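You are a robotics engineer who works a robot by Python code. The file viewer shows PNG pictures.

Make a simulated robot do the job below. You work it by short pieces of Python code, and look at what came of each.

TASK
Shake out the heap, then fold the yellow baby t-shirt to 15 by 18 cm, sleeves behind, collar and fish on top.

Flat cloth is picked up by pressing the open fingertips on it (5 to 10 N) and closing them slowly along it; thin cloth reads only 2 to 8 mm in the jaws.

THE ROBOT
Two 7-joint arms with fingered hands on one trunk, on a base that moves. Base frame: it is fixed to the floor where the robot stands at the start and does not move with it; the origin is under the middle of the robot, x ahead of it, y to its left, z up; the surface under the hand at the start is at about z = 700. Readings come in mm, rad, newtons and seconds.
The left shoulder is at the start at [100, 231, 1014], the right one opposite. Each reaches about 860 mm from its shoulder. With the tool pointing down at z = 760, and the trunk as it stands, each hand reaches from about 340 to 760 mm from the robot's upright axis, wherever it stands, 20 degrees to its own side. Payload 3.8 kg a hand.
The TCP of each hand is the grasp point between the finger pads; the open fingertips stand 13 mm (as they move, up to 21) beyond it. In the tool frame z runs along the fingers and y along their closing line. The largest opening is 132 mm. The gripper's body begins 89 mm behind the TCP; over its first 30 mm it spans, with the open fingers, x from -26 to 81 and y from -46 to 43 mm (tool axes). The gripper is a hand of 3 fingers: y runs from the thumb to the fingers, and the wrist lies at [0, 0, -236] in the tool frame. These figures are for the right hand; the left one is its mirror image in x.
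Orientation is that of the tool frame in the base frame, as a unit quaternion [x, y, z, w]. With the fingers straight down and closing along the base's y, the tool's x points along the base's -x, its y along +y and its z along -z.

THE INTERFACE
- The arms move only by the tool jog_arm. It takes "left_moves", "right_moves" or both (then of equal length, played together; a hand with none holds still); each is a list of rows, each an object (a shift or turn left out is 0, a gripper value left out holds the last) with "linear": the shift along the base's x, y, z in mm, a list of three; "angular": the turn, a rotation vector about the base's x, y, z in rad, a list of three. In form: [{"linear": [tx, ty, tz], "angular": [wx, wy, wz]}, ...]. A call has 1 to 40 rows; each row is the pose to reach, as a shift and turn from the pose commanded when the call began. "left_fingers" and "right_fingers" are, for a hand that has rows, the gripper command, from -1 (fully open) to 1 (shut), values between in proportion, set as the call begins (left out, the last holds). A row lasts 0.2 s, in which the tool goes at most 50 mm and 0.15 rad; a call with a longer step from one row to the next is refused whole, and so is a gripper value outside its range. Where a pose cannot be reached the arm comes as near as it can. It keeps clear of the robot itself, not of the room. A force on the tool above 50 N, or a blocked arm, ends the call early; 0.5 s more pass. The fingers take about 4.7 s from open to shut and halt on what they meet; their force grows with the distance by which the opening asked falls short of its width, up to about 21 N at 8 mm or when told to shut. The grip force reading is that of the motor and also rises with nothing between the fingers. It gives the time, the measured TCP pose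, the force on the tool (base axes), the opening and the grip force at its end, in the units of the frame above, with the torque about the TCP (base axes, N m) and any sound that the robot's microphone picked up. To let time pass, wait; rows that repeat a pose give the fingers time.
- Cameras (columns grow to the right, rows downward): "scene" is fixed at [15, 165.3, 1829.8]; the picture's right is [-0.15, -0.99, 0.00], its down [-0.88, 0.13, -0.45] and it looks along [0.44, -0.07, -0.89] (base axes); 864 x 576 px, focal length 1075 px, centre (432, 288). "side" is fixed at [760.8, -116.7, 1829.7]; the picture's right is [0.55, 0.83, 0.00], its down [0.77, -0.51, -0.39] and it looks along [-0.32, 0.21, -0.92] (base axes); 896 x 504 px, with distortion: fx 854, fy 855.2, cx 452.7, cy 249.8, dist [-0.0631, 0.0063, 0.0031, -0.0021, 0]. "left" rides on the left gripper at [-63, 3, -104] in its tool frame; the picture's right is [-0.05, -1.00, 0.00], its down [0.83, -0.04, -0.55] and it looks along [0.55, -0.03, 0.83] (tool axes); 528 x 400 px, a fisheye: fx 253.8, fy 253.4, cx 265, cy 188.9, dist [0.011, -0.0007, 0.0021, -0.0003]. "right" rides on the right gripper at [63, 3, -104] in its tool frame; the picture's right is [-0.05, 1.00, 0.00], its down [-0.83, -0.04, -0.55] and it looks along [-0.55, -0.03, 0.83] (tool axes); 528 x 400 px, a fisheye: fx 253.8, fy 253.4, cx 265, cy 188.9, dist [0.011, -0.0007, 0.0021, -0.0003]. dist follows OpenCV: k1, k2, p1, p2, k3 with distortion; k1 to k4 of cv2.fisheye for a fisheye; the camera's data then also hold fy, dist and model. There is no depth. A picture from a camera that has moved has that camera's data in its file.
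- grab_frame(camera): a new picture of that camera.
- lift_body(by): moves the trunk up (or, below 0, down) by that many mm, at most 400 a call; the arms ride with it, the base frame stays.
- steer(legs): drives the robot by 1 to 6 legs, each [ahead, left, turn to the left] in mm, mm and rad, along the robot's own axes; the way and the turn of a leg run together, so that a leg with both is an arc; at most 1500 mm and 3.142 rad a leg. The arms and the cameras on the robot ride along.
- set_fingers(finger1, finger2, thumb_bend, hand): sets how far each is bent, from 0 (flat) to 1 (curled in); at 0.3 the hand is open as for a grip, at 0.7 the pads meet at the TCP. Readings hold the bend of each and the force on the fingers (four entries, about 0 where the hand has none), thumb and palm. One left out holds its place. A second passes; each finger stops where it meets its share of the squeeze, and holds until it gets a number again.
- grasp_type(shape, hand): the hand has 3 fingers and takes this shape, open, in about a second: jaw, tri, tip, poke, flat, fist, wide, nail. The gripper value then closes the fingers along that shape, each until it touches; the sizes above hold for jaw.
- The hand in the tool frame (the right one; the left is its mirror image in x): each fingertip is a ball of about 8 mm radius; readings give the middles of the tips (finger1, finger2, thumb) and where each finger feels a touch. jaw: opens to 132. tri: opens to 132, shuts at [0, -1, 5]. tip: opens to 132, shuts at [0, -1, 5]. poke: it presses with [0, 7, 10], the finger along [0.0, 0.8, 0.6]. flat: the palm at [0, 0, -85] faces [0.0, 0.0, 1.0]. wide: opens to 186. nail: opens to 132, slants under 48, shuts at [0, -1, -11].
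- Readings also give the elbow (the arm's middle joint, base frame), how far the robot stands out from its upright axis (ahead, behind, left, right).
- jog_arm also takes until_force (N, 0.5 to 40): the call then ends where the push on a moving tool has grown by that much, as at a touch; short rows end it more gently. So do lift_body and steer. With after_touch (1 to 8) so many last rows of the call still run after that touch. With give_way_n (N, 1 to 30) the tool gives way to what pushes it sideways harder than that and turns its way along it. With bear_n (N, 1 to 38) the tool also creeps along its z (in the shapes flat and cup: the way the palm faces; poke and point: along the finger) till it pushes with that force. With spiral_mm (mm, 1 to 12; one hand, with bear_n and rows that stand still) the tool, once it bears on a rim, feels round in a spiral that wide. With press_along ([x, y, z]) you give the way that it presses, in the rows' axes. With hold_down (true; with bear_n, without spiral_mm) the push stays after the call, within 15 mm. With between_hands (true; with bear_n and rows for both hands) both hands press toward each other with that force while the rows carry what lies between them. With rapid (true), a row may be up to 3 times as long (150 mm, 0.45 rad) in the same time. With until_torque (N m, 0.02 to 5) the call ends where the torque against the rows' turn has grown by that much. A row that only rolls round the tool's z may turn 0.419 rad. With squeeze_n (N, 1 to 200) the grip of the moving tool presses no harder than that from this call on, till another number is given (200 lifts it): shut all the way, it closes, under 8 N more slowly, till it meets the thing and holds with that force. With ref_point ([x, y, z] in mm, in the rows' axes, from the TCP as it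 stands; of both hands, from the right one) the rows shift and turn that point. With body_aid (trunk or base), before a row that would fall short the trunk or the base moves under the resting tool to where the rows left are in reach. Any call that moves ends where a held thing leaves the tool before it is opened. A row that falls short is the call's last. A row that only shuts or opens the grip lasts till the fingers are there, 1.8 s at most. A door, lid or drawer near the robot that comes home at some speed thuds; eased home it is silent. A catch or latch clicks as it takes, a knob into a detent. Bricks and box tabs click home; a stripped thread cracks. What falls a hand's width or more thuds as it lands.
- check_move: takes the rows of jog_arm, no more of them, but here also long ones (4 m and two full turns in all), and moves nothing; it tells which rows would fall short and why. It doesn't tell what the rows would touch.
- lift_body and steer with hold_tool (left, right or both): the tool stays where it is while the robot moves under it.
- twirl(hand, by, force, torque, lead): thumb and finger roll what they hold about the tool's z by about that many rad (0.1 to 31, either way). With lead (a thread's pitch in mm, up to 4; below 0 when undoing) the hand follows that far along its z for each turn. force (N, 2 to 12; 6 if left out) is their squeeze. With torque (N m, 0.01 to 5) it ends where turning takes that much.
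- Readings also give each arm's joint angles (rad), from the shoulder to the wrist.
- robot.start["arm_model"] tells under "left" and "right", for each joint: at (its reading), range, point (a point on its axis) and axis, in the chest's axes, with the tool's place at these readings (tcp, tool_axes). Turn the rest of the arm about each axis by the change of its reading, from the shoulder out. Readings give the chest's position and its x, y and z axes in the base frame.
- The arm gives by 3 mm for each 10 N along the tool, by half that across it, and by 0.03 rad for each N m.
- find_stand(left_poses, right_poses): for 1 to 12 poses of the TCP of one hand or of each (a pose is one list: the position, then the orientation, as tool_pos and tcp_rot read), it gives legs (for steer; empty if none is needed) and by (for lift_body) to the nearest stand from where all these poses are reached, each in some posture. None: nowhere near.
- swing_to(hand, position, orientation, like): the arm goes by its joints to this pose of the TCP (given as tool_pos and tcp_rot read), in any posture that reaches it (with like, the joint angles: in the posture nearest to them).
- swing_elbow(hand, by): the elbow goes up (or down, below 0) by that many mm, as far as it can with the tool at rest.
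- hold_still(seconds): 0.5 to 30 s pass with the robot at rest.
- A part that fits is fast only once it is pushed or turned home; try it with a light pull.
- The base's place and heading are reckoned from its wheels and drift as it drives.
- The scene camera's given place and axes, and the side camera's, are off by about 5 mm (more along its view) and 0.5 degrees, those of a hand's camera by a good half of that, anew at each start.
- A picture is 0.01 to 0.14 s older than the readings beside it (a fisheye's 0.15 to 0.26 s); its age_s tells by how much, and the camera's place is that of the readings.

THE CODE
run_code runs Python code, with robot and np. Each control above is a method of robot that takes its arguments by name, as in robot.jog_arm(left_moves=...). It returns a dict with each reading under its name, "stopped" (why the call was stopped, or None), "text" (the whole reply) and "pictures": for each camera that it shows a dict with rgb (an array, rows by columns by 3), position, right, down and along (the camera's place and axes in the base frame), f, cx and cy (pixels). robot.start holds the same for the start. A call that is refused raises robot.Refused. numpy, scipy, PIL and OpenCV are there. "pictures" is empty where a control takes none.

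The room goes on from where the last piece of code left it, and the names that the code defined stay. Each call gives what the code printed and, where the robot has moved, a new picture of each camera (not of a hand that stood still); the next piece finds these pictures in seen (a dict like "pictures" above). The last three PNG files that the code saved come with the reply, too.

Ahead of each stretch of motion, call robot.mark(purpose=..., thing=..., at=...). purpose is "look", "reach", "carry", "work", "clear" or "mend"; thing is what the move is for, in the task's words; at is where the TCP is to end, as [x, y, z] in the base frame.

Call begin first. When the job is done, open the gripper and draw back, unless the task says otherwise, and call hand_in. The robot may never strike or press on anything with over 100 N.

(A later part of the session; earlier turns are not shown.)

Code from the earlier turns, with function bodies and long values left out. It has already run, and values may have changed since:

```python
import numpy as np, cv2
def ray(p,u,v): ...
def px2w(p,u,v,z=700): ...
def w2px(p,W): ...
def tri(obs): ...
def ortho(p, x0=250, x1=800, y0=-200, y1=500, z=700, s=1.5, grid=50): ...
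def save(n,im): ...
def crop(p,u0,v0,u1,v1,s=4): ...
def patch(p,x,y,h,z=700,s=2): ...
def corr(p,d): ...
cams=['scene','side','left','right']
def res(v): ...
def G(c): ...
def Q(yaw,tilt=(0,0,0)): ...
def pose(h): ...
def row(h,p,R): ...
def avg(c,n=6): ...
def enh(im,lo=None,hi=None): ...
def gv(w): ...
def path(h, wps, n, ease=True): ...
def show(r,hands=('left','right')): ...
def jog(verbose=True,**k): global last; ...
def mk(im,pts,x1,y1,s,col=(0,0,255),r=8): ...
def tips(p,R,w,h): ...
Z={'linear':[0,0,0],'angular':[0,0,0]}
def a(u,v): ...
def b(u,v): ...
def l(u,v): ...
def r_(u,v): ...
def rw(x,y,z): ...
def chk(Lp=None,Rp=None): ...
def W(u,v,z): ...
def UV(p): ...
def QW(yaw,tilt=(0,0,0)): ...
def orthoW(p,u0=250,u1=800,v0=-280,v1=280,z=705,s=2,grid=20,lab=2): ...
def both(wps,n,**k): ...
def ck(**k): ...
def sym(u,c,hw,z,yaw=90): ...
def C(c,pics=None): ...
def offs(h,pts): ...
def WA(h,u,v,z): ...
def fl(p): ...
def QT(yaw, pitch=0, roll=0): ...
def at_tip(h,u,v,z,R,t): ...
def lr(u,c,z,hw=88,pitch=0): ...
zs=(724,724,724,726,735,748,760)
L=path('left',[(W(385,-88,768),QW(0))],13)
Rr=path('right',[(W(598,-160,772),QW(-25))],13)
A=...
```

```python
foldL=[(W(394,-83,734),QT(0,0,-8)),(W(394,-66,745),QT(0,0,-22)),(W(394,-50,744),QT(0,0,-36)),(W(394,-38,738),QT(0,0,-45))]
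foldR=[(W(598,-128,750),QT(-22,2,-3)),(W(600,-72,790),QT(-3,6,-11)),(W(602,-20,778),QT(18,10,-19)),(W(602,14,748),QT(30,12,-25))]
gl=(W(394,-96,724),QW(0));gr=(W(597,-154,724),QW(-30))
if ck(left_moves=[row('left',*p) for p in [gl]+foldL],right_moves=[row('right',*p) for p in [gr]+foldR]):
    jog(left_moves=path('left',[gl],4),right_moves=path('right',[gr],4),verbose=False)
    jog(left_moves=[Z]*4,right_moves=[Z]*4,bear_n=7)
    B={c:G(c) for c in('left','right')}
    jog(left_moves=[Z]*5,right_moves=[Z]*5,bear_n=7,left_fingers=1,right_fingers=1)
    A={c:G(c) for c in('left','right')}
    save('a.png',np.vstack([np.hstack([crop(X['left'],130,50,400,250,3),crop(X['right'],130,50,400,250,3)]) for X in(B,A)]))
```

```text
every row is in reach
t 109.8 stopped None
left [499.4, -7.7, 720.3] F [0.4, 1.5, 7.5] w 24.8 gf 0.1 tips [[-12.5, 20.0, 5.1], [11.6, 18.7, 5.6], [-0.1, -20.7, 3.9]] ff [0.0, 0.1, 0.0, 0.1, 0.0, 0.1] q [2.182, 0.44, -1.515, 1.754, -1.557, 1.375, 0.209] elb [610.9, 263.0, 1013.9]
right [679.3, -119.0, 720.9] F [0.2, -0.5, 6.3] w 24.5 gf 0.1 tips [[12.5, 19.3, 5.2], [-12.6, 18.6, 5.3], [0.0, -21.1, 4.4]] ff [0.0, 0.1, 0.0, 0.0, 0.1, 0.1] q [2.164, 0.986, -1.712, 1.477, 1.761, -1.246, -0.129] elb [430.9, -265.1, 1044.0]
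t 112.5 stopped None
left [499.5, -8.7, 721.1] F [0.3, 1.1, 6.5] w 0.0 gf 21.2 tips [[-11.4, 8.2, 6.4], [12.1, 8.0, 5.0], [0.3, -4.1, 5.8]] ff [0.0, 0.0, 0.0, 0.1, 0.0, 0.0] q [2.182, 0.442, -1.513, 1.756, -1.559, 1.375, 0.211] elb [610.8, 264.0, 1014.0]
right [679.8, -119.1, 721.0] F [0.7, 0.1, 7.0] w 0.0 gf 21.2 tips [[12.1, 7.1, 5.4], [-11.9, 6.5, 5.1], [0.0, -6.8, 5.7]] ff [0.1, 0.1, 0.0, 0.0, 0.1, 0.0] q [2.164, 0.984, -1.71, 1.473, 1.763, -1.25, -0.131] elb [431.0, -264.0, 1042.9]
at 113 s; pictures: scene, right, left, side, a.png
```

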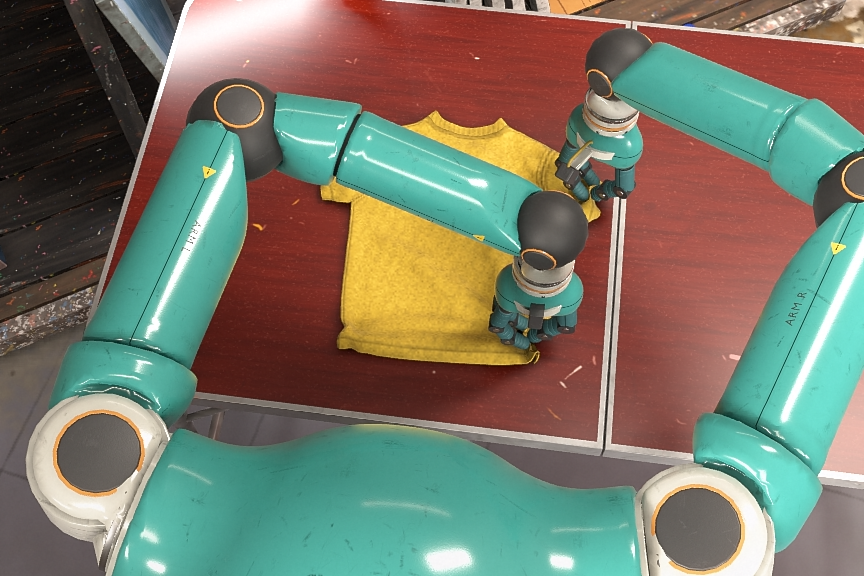

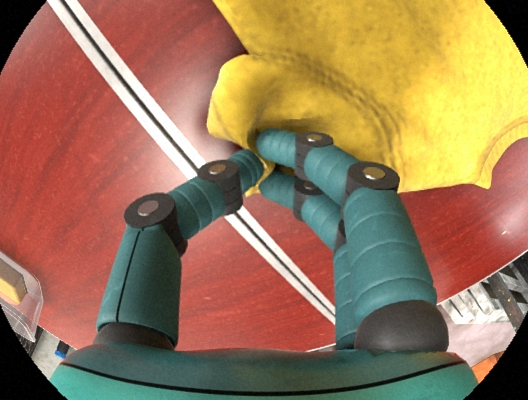

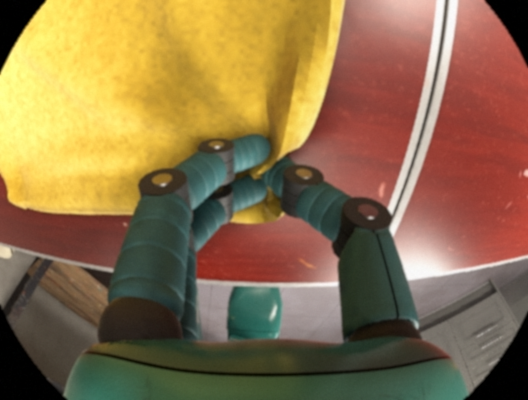

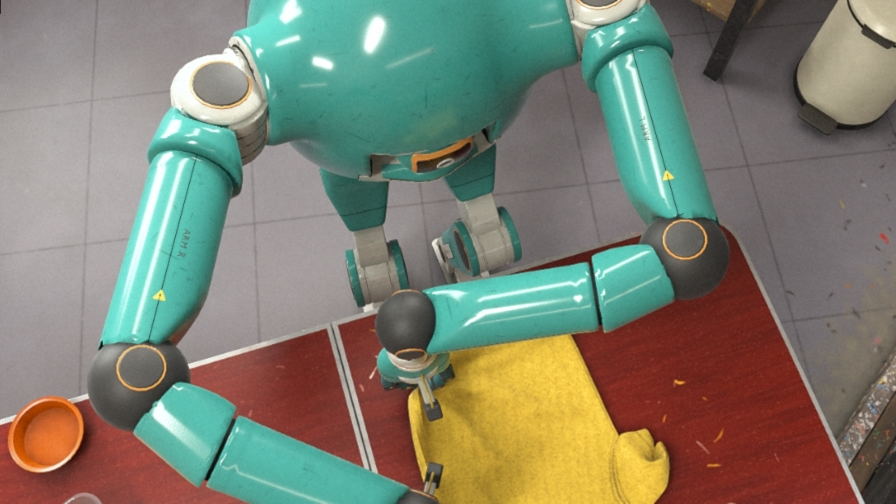

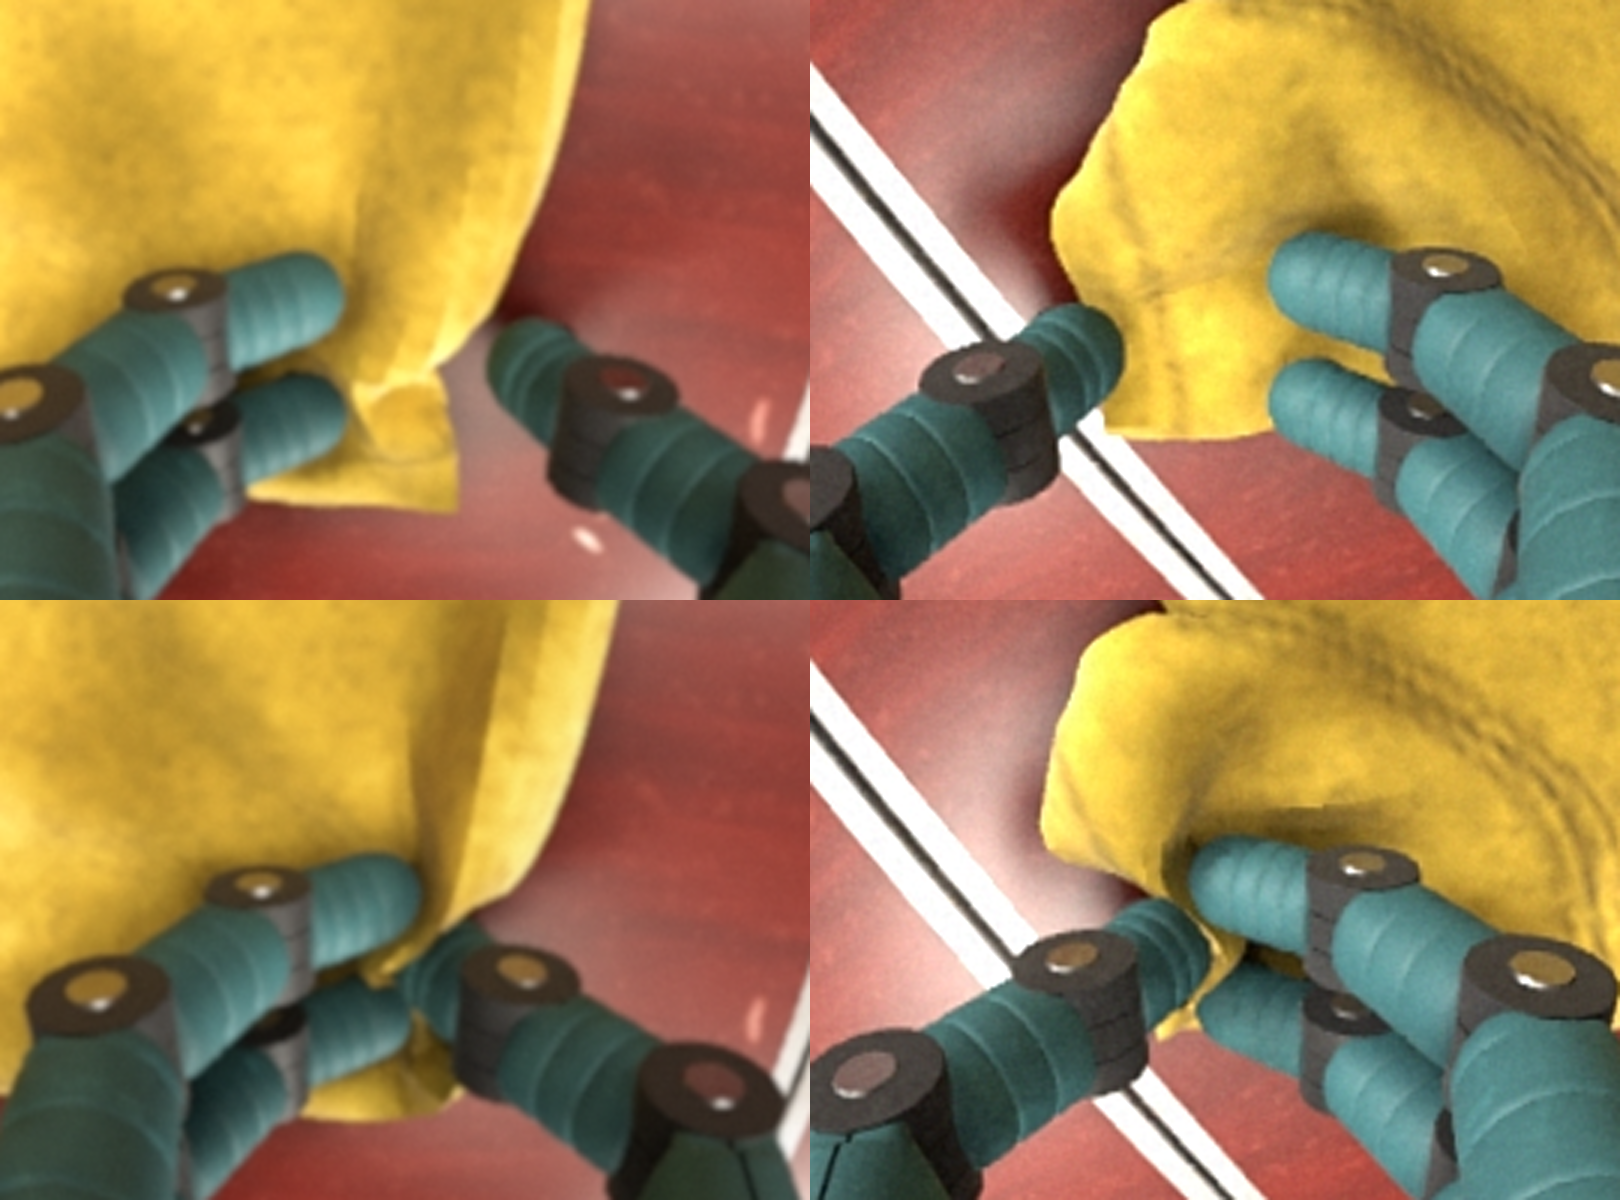

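```python
A={c:G(c) for c in('scene','side')}
save('a.png',np.hstack([orthoW(A['scene'],330,730,-210,230,s=2.1,grid=20),orthoW(A['side'],330,730,-210,230,s=2.1,grid=20)]))
```

```text
at 113 s; pictures: a.png
```

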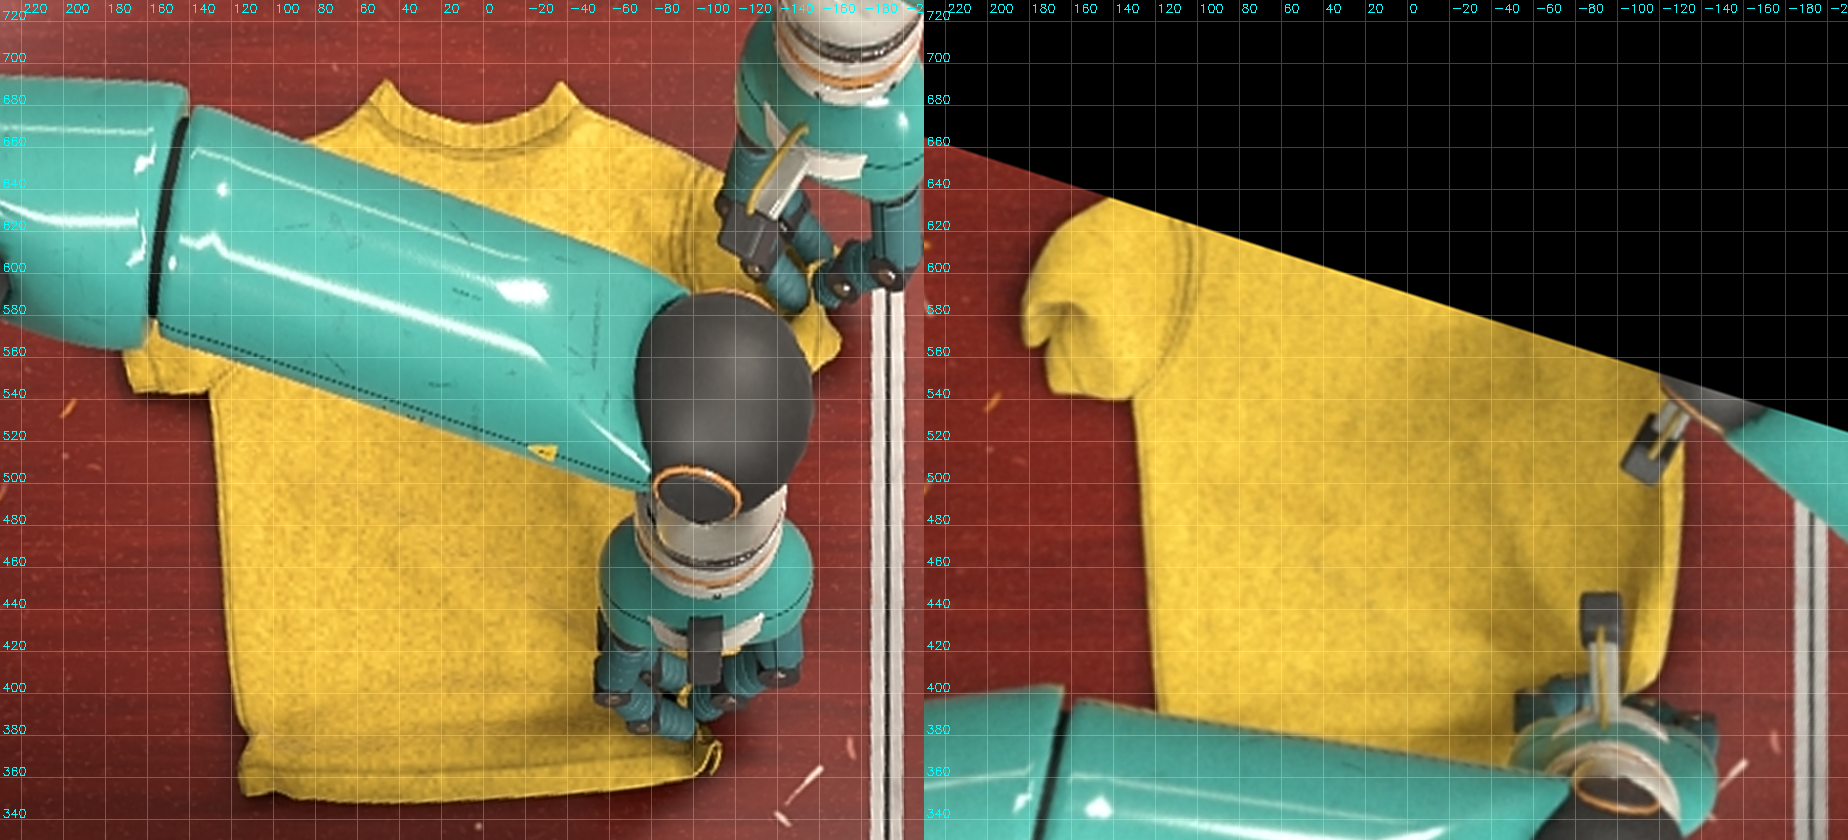

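```python
robot.mark(purpose='work',thing='fold the right side and sleeve of the yellow t-shirt onto its back',at=fl(W(600,14,748)))
foldL=[(W(394,-85,733),QT(0,0,-8)),(W(393,-70,743),QT(0,0,-22)),(W(392,-55,743),QT(0,0,-36)),(W(391,-44,738),QT(0,0,-45))]
foldR=[(W(597,-130,748),QT(-22,2,-3)),(W(597,-75,788),QT(-3,6,-11)),(W(597,-22,778),QT(18,10,-19)),(W(596,14,748),QT(30,12,-25))]
L=path('left',foldL,18);Rr=path('right',foldR,18)
if ck(left_moves=L,right_moves=Rr): jog(left_moves=L,right_moves=Rr)
A={c:G(c) for c in cams}
save('a.png',np.hstack([orthoW(A['scene'],330,730,-210,230,s=2.1,grid=20),orthoW(A['side'],330,730,-210,230,s=2.1,grid=20)]))
save('b.png',np.hstack([crop(A['left'],100,0,430,300,2.6),crop(A['right'],100,0,430,300,2.6)]))
```

```text
every row is in reach
t 116.6 stopped None
left [510.6, 43.4, 734.6] F [0.5, -0.1, 0.1] w 0.0 gf 20.7 tips [[-11.5, 7.0, 5.7], [11.8, 6.8, 4.9], [0.2, -3.4, 5.7]] ff [0.0, 0.0, 0.1, 0.1, 0.0, 0.0] q [1.731, 1.068, -1.356, 2.243, -1.852, 0.654, 0.028] elb [616.1, 494.0, 947.9]
right [722.2, 40.6, 744.5] F [0.3, 0.0, 0.1] w 0.0 gf 20.9 tips [[11.8, 5.7, 4.8], [-11.9, 6.5, 5.1], [0.4, -5.8, 4.4]] ff [0.0, 0.1, 0.0, 0.1, 0.1, 0.1] q [2.313, 0.312, -1.78, 1.098, 1.573, -1.578, -0.89] elb [506.0, -60.1, 1039.9]
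at 117 s; pictures: scene, right, left, side, a.png, b.png
```

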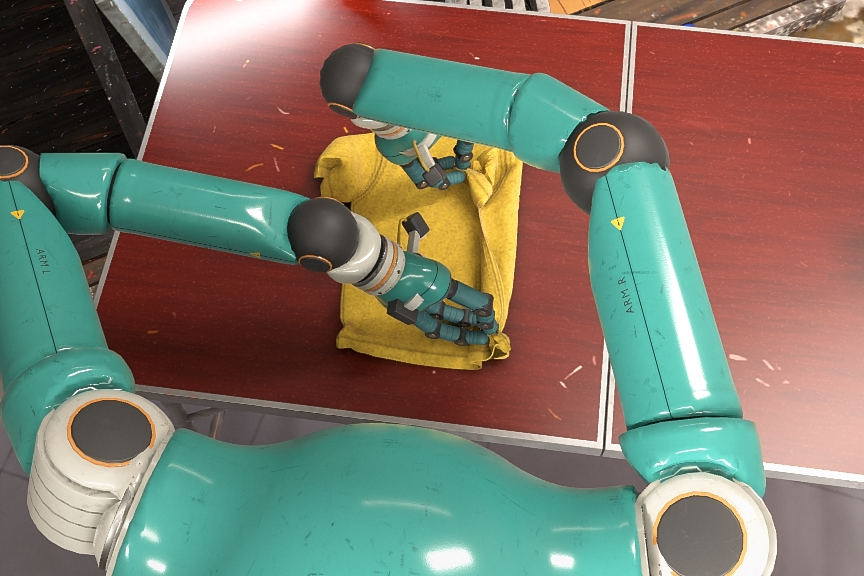

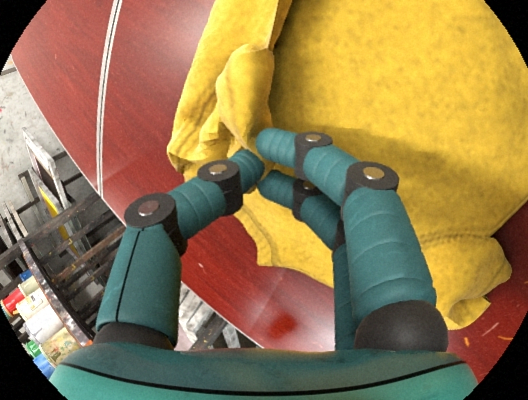

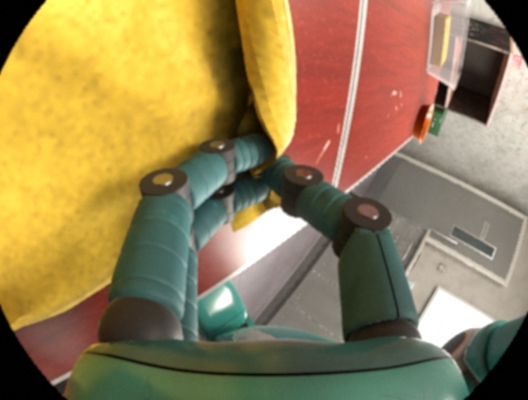

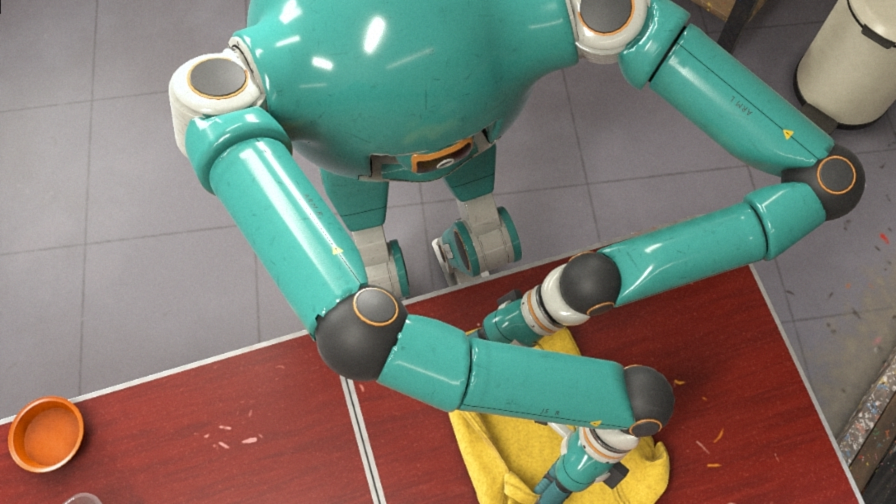

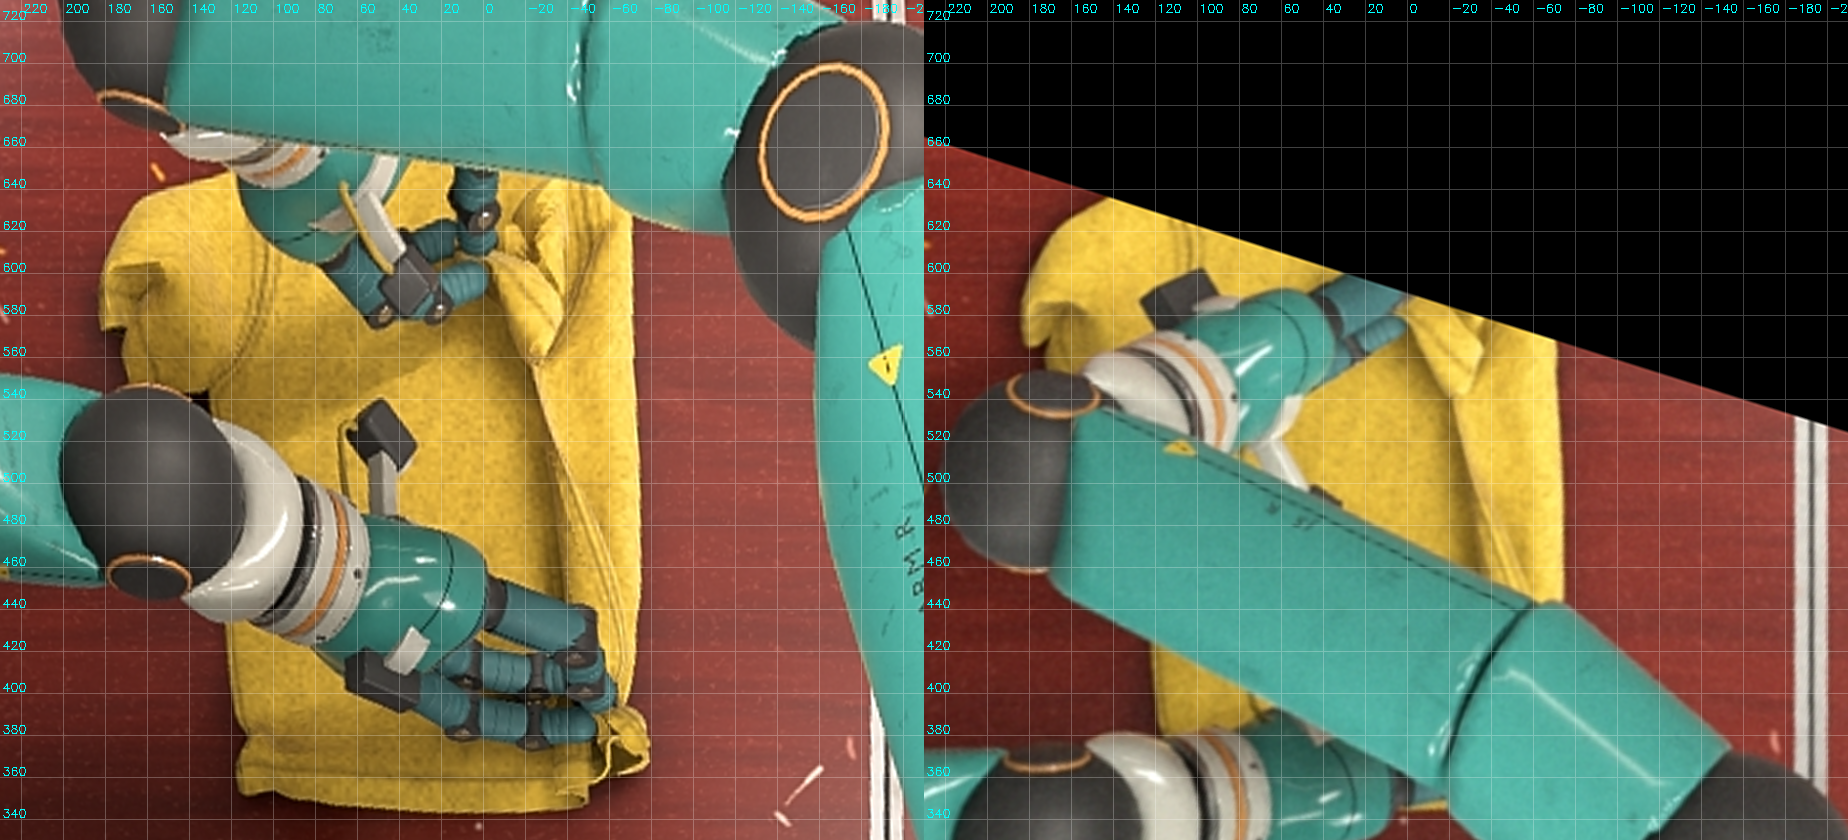

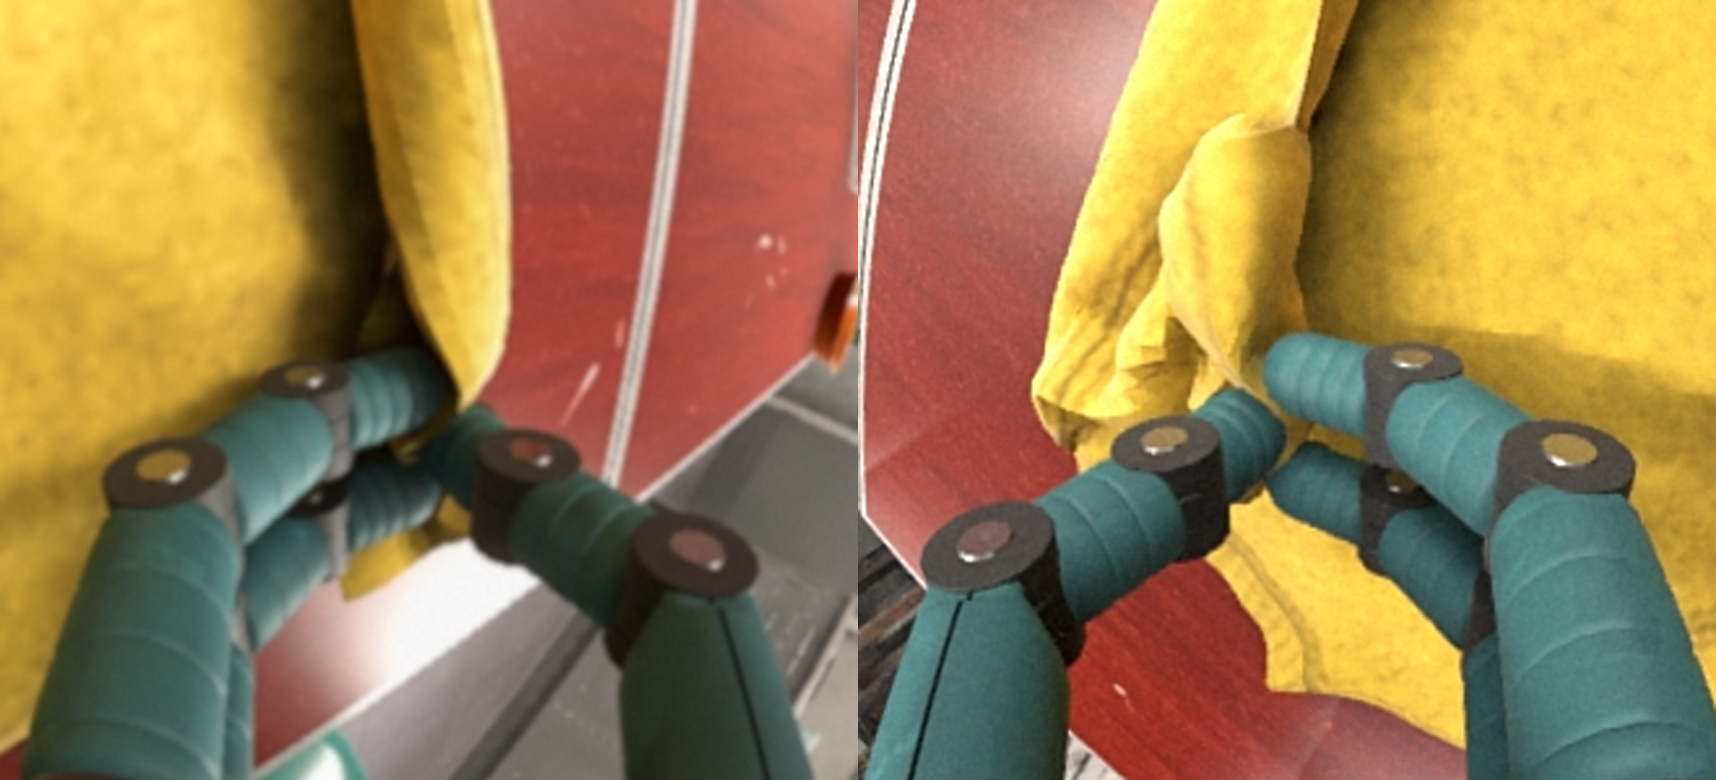

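```python
A={c:avg(c,3) for c in cams}
save('a.png',crop(A['scene'],410,240,550,385,8))
save('b.png',crop(A['left'],190,60,340,250,6))
save('c.png',crop(A['scene'],420,130,550,240,8))
```

```text
at 123 s; pictures: a.png, b.png, c.png
```

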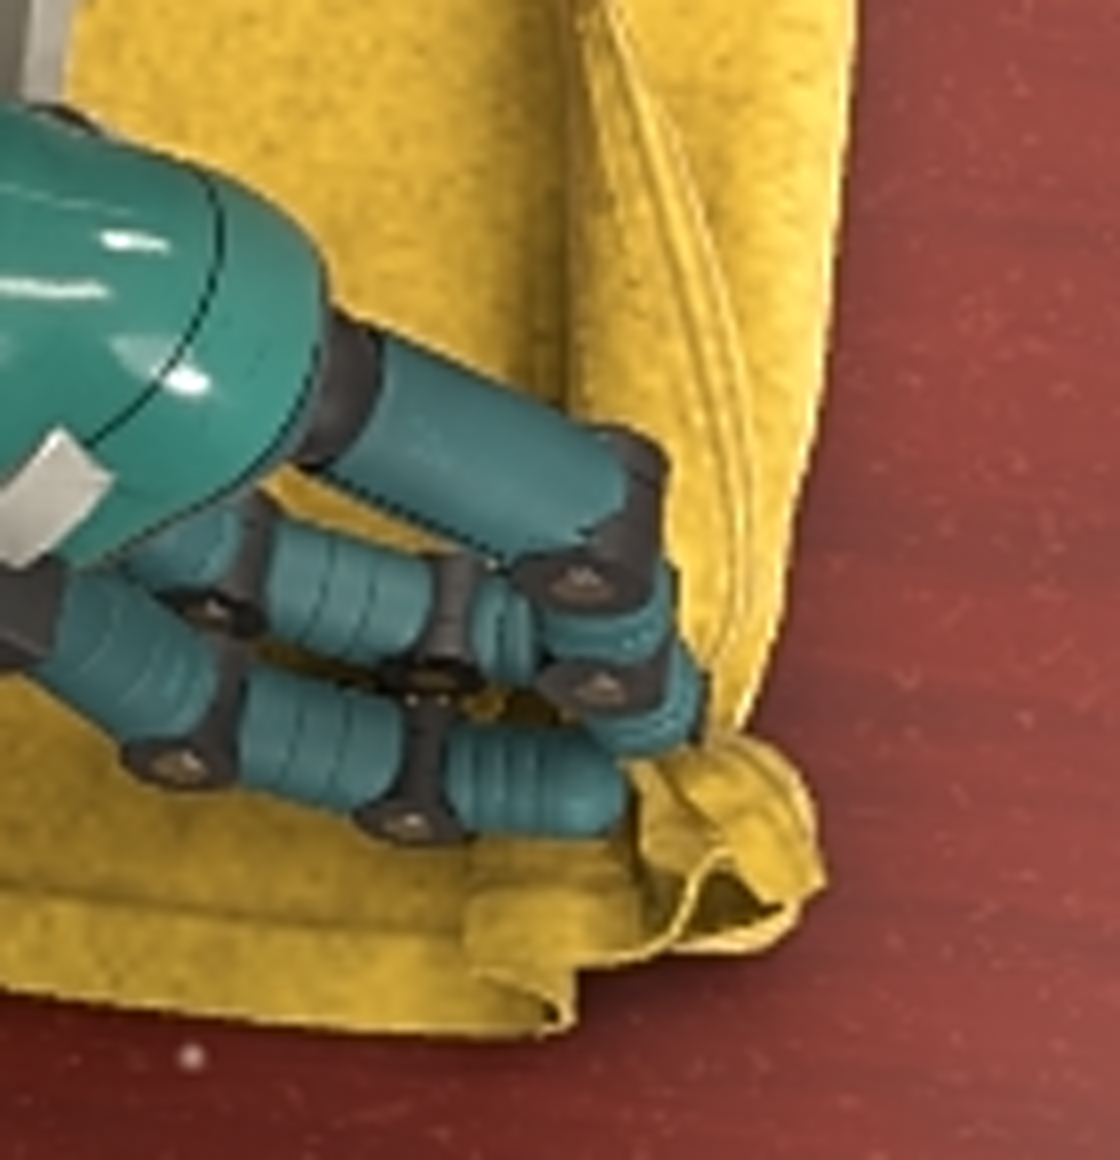

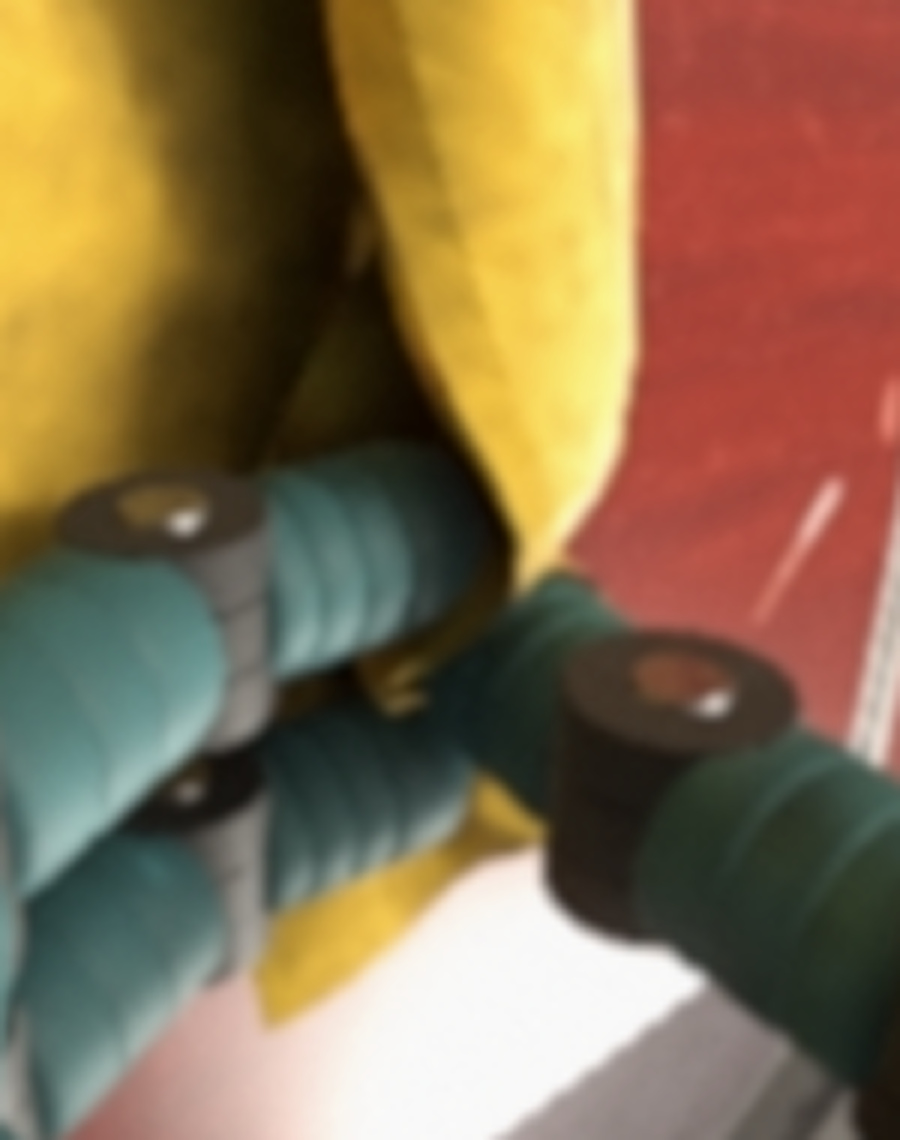

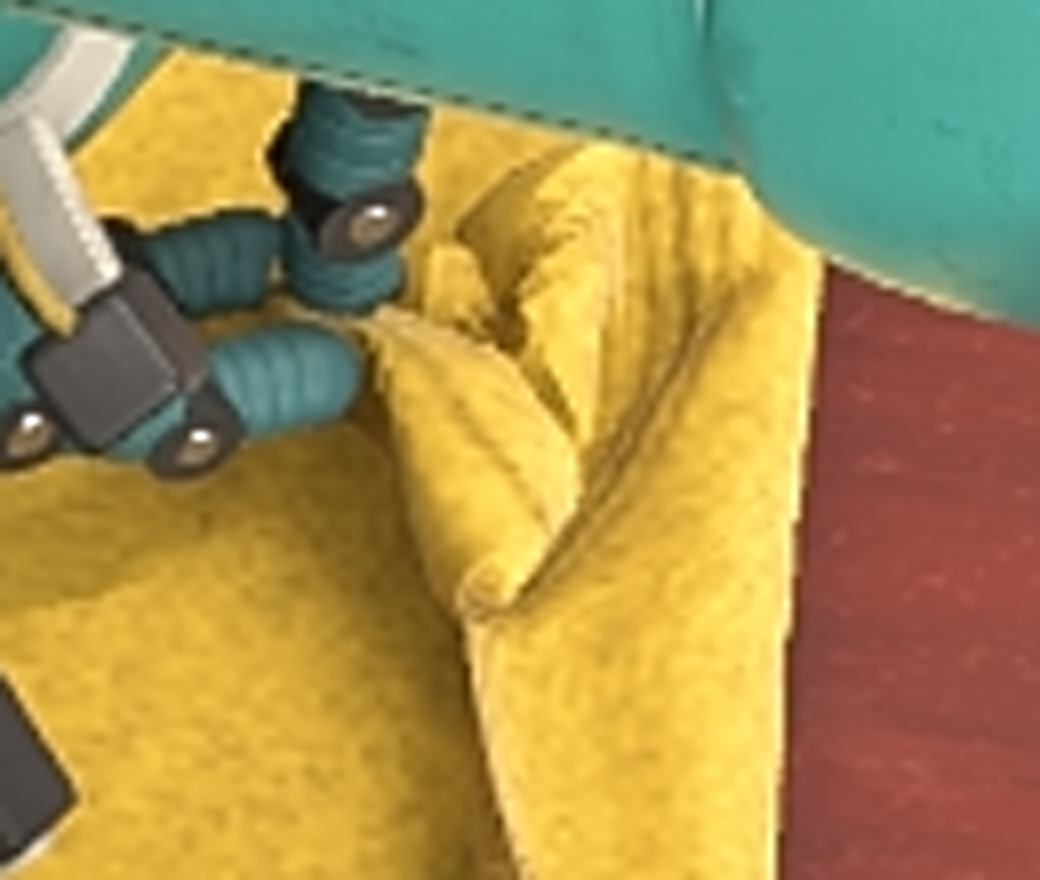

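```python
L=path('left',[(W(390,-56,752),QT(0,0,-45)),(W(389,-72,750),QT(0,0,-50))],5);Rr=path('right',[(W(594,33,740),QT(30,14,-25))],5)
if ck(left_moves=L,right_moves=Rr): jog(left_moves=L,right_moves=Rr)
A={c:G(c) for c in cams}
save('a.png',crop(A['scene'],400,120,560,390,5))
```

```text
every row is in reach
t 128.6 stopped None
left [500.9, 15.9, 750.9] F [1.7, 0.5, -0.2] w 0.0 gf 21.1 tips [[-11.5, 7.0, 5.7], [11.8, 6.8, 4.9], [0.2, -3.4, 5.7]] ff [0.1, 0.0, 0.0, 0.1, 0.0, 0.0] q [1.712, 1.012, -1.318, 2.227, -1.89, 0.609, 0.059] elb [618.9, 480.0, 936.1]
right [728.0, 60.7, 739.7] F [-0.8, -0.9, 0.3] w 0.0 gf 21.5 tips [[11.8, 5.7, 4.8], [-11.9, 6.5, 5.1], [0.4, -5.8, 4.4]] ff [0.1, 0.0, 0.0, 0.0, 0.0, 0.0] q [2.321, 0.248, -1.803, 1.044, 1.576, -1.555, -0.881] elb [505.9, -39.1, 1037.0]
at 129 s; pictures: scene, right, left, side, a.png
```

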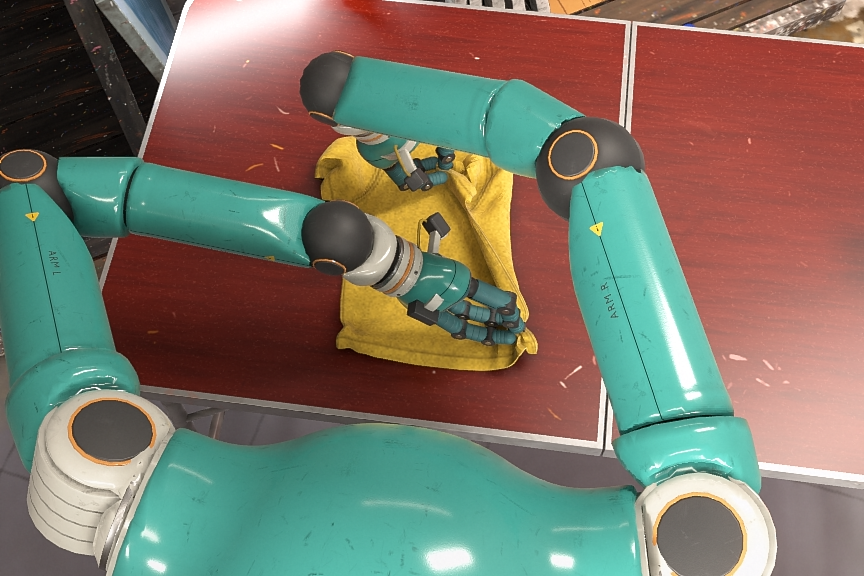

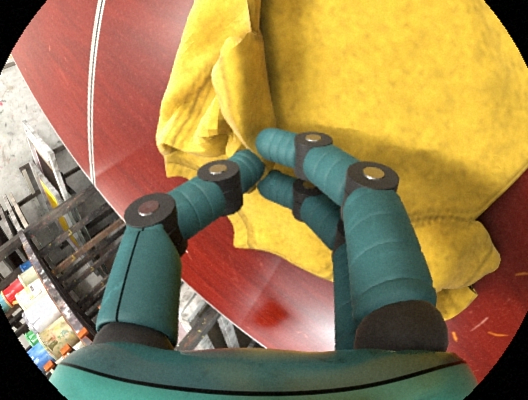

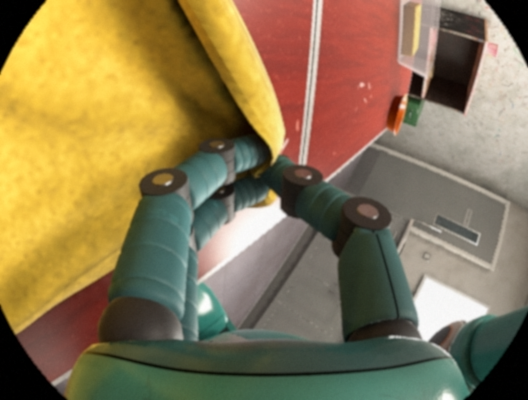

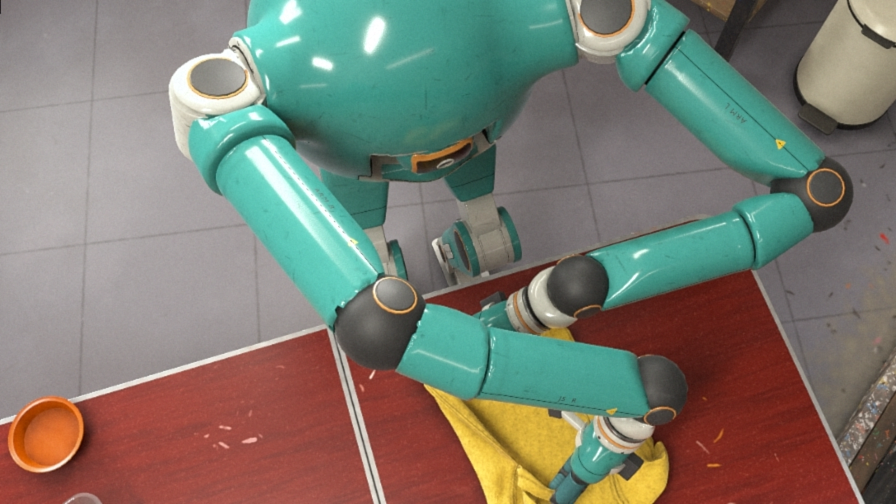

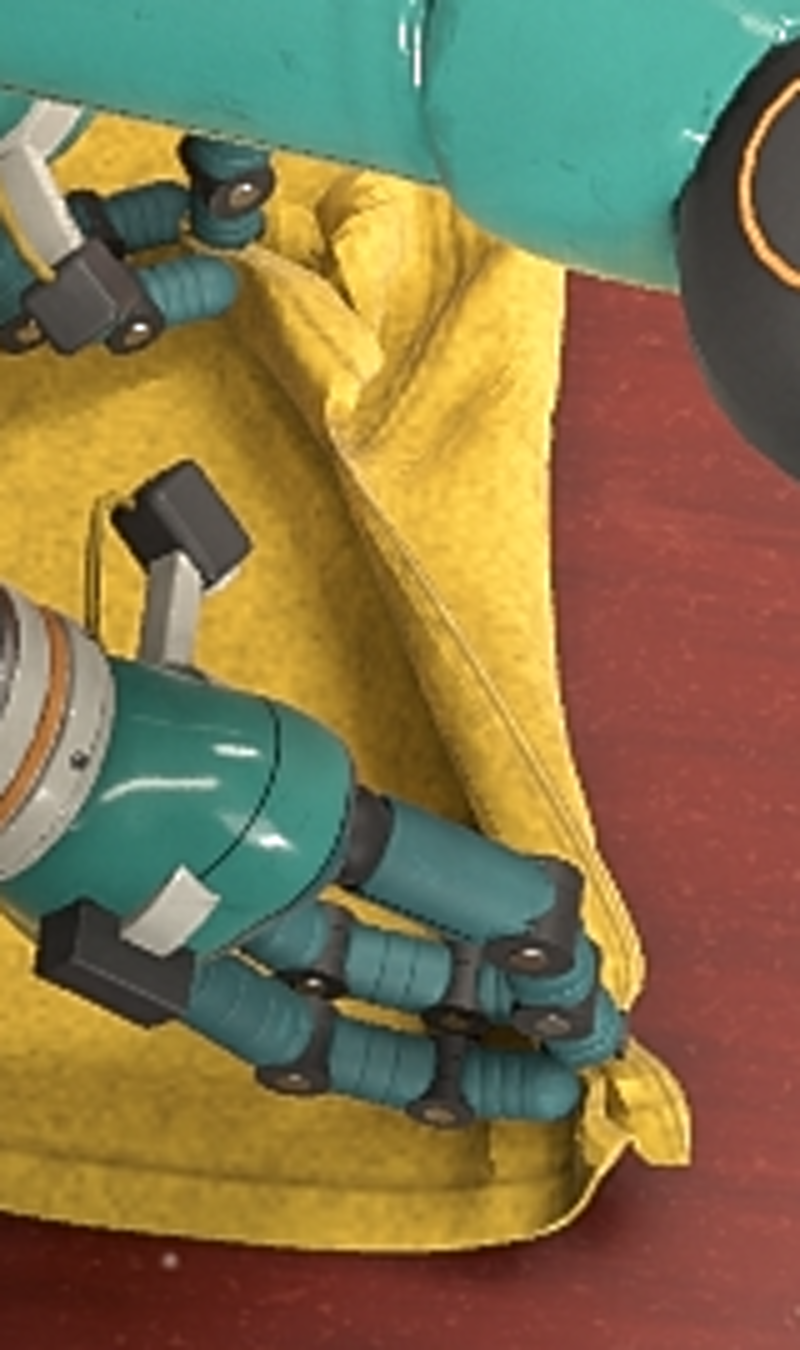

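```python
L=path('left',[(W(390,-72,739),QT(0,0,-47)),(W(391,-58,738),QT(0,0,-47)),(W(392,-36,737),QT(0,0,-47))],7);Rr=path('right',[(W(595,22,734),QT(30,14,-25))],7)
if ck(left_moves=L,right_moves=Rr): jog(left_moves=L,right_moves=Rr)
A={c:G(c) for c in cams}
save('a.png',crop(A['scene'],400,120,560,390,5))
```

```text
every row is in reach
t 133.0 stopped None
left [514.1, 50.0, 736.8] F [0.4, -0.2, -0.1] w 0.0 gf 20.8 tips [[-11.5, 7.0, 5.7], [11.8, 6.8, 4.9], [0.2, -3.4, 5.7]] ff [0.0, 0.0, 0.1, 0.1, 0.0, 0.0] q [1.703, 1.105, -1.351, 2.253, -1.836, 0.607, -0.016] elb [611.1, 506.8, 949.0]
right [725.0, 49.5, 734.1] F [0.6, -0.3, 0.1] w 0.0 gf 21.0 tips [[11.8, 5.7, 4.8], [-11.9, 6.5, 5.1], [0.4, -5.8, 4.4]] ff [0.1, 0.0, 0.0, 0.0, 0.0, 0.1] q [2.311, 0.283, -1.808, 1.093, 1.562, -1.539, -0.862] elb [506.0, -51.1, 1037.0]
at 134 s; pictures: scene, right, left, side, a.png
```

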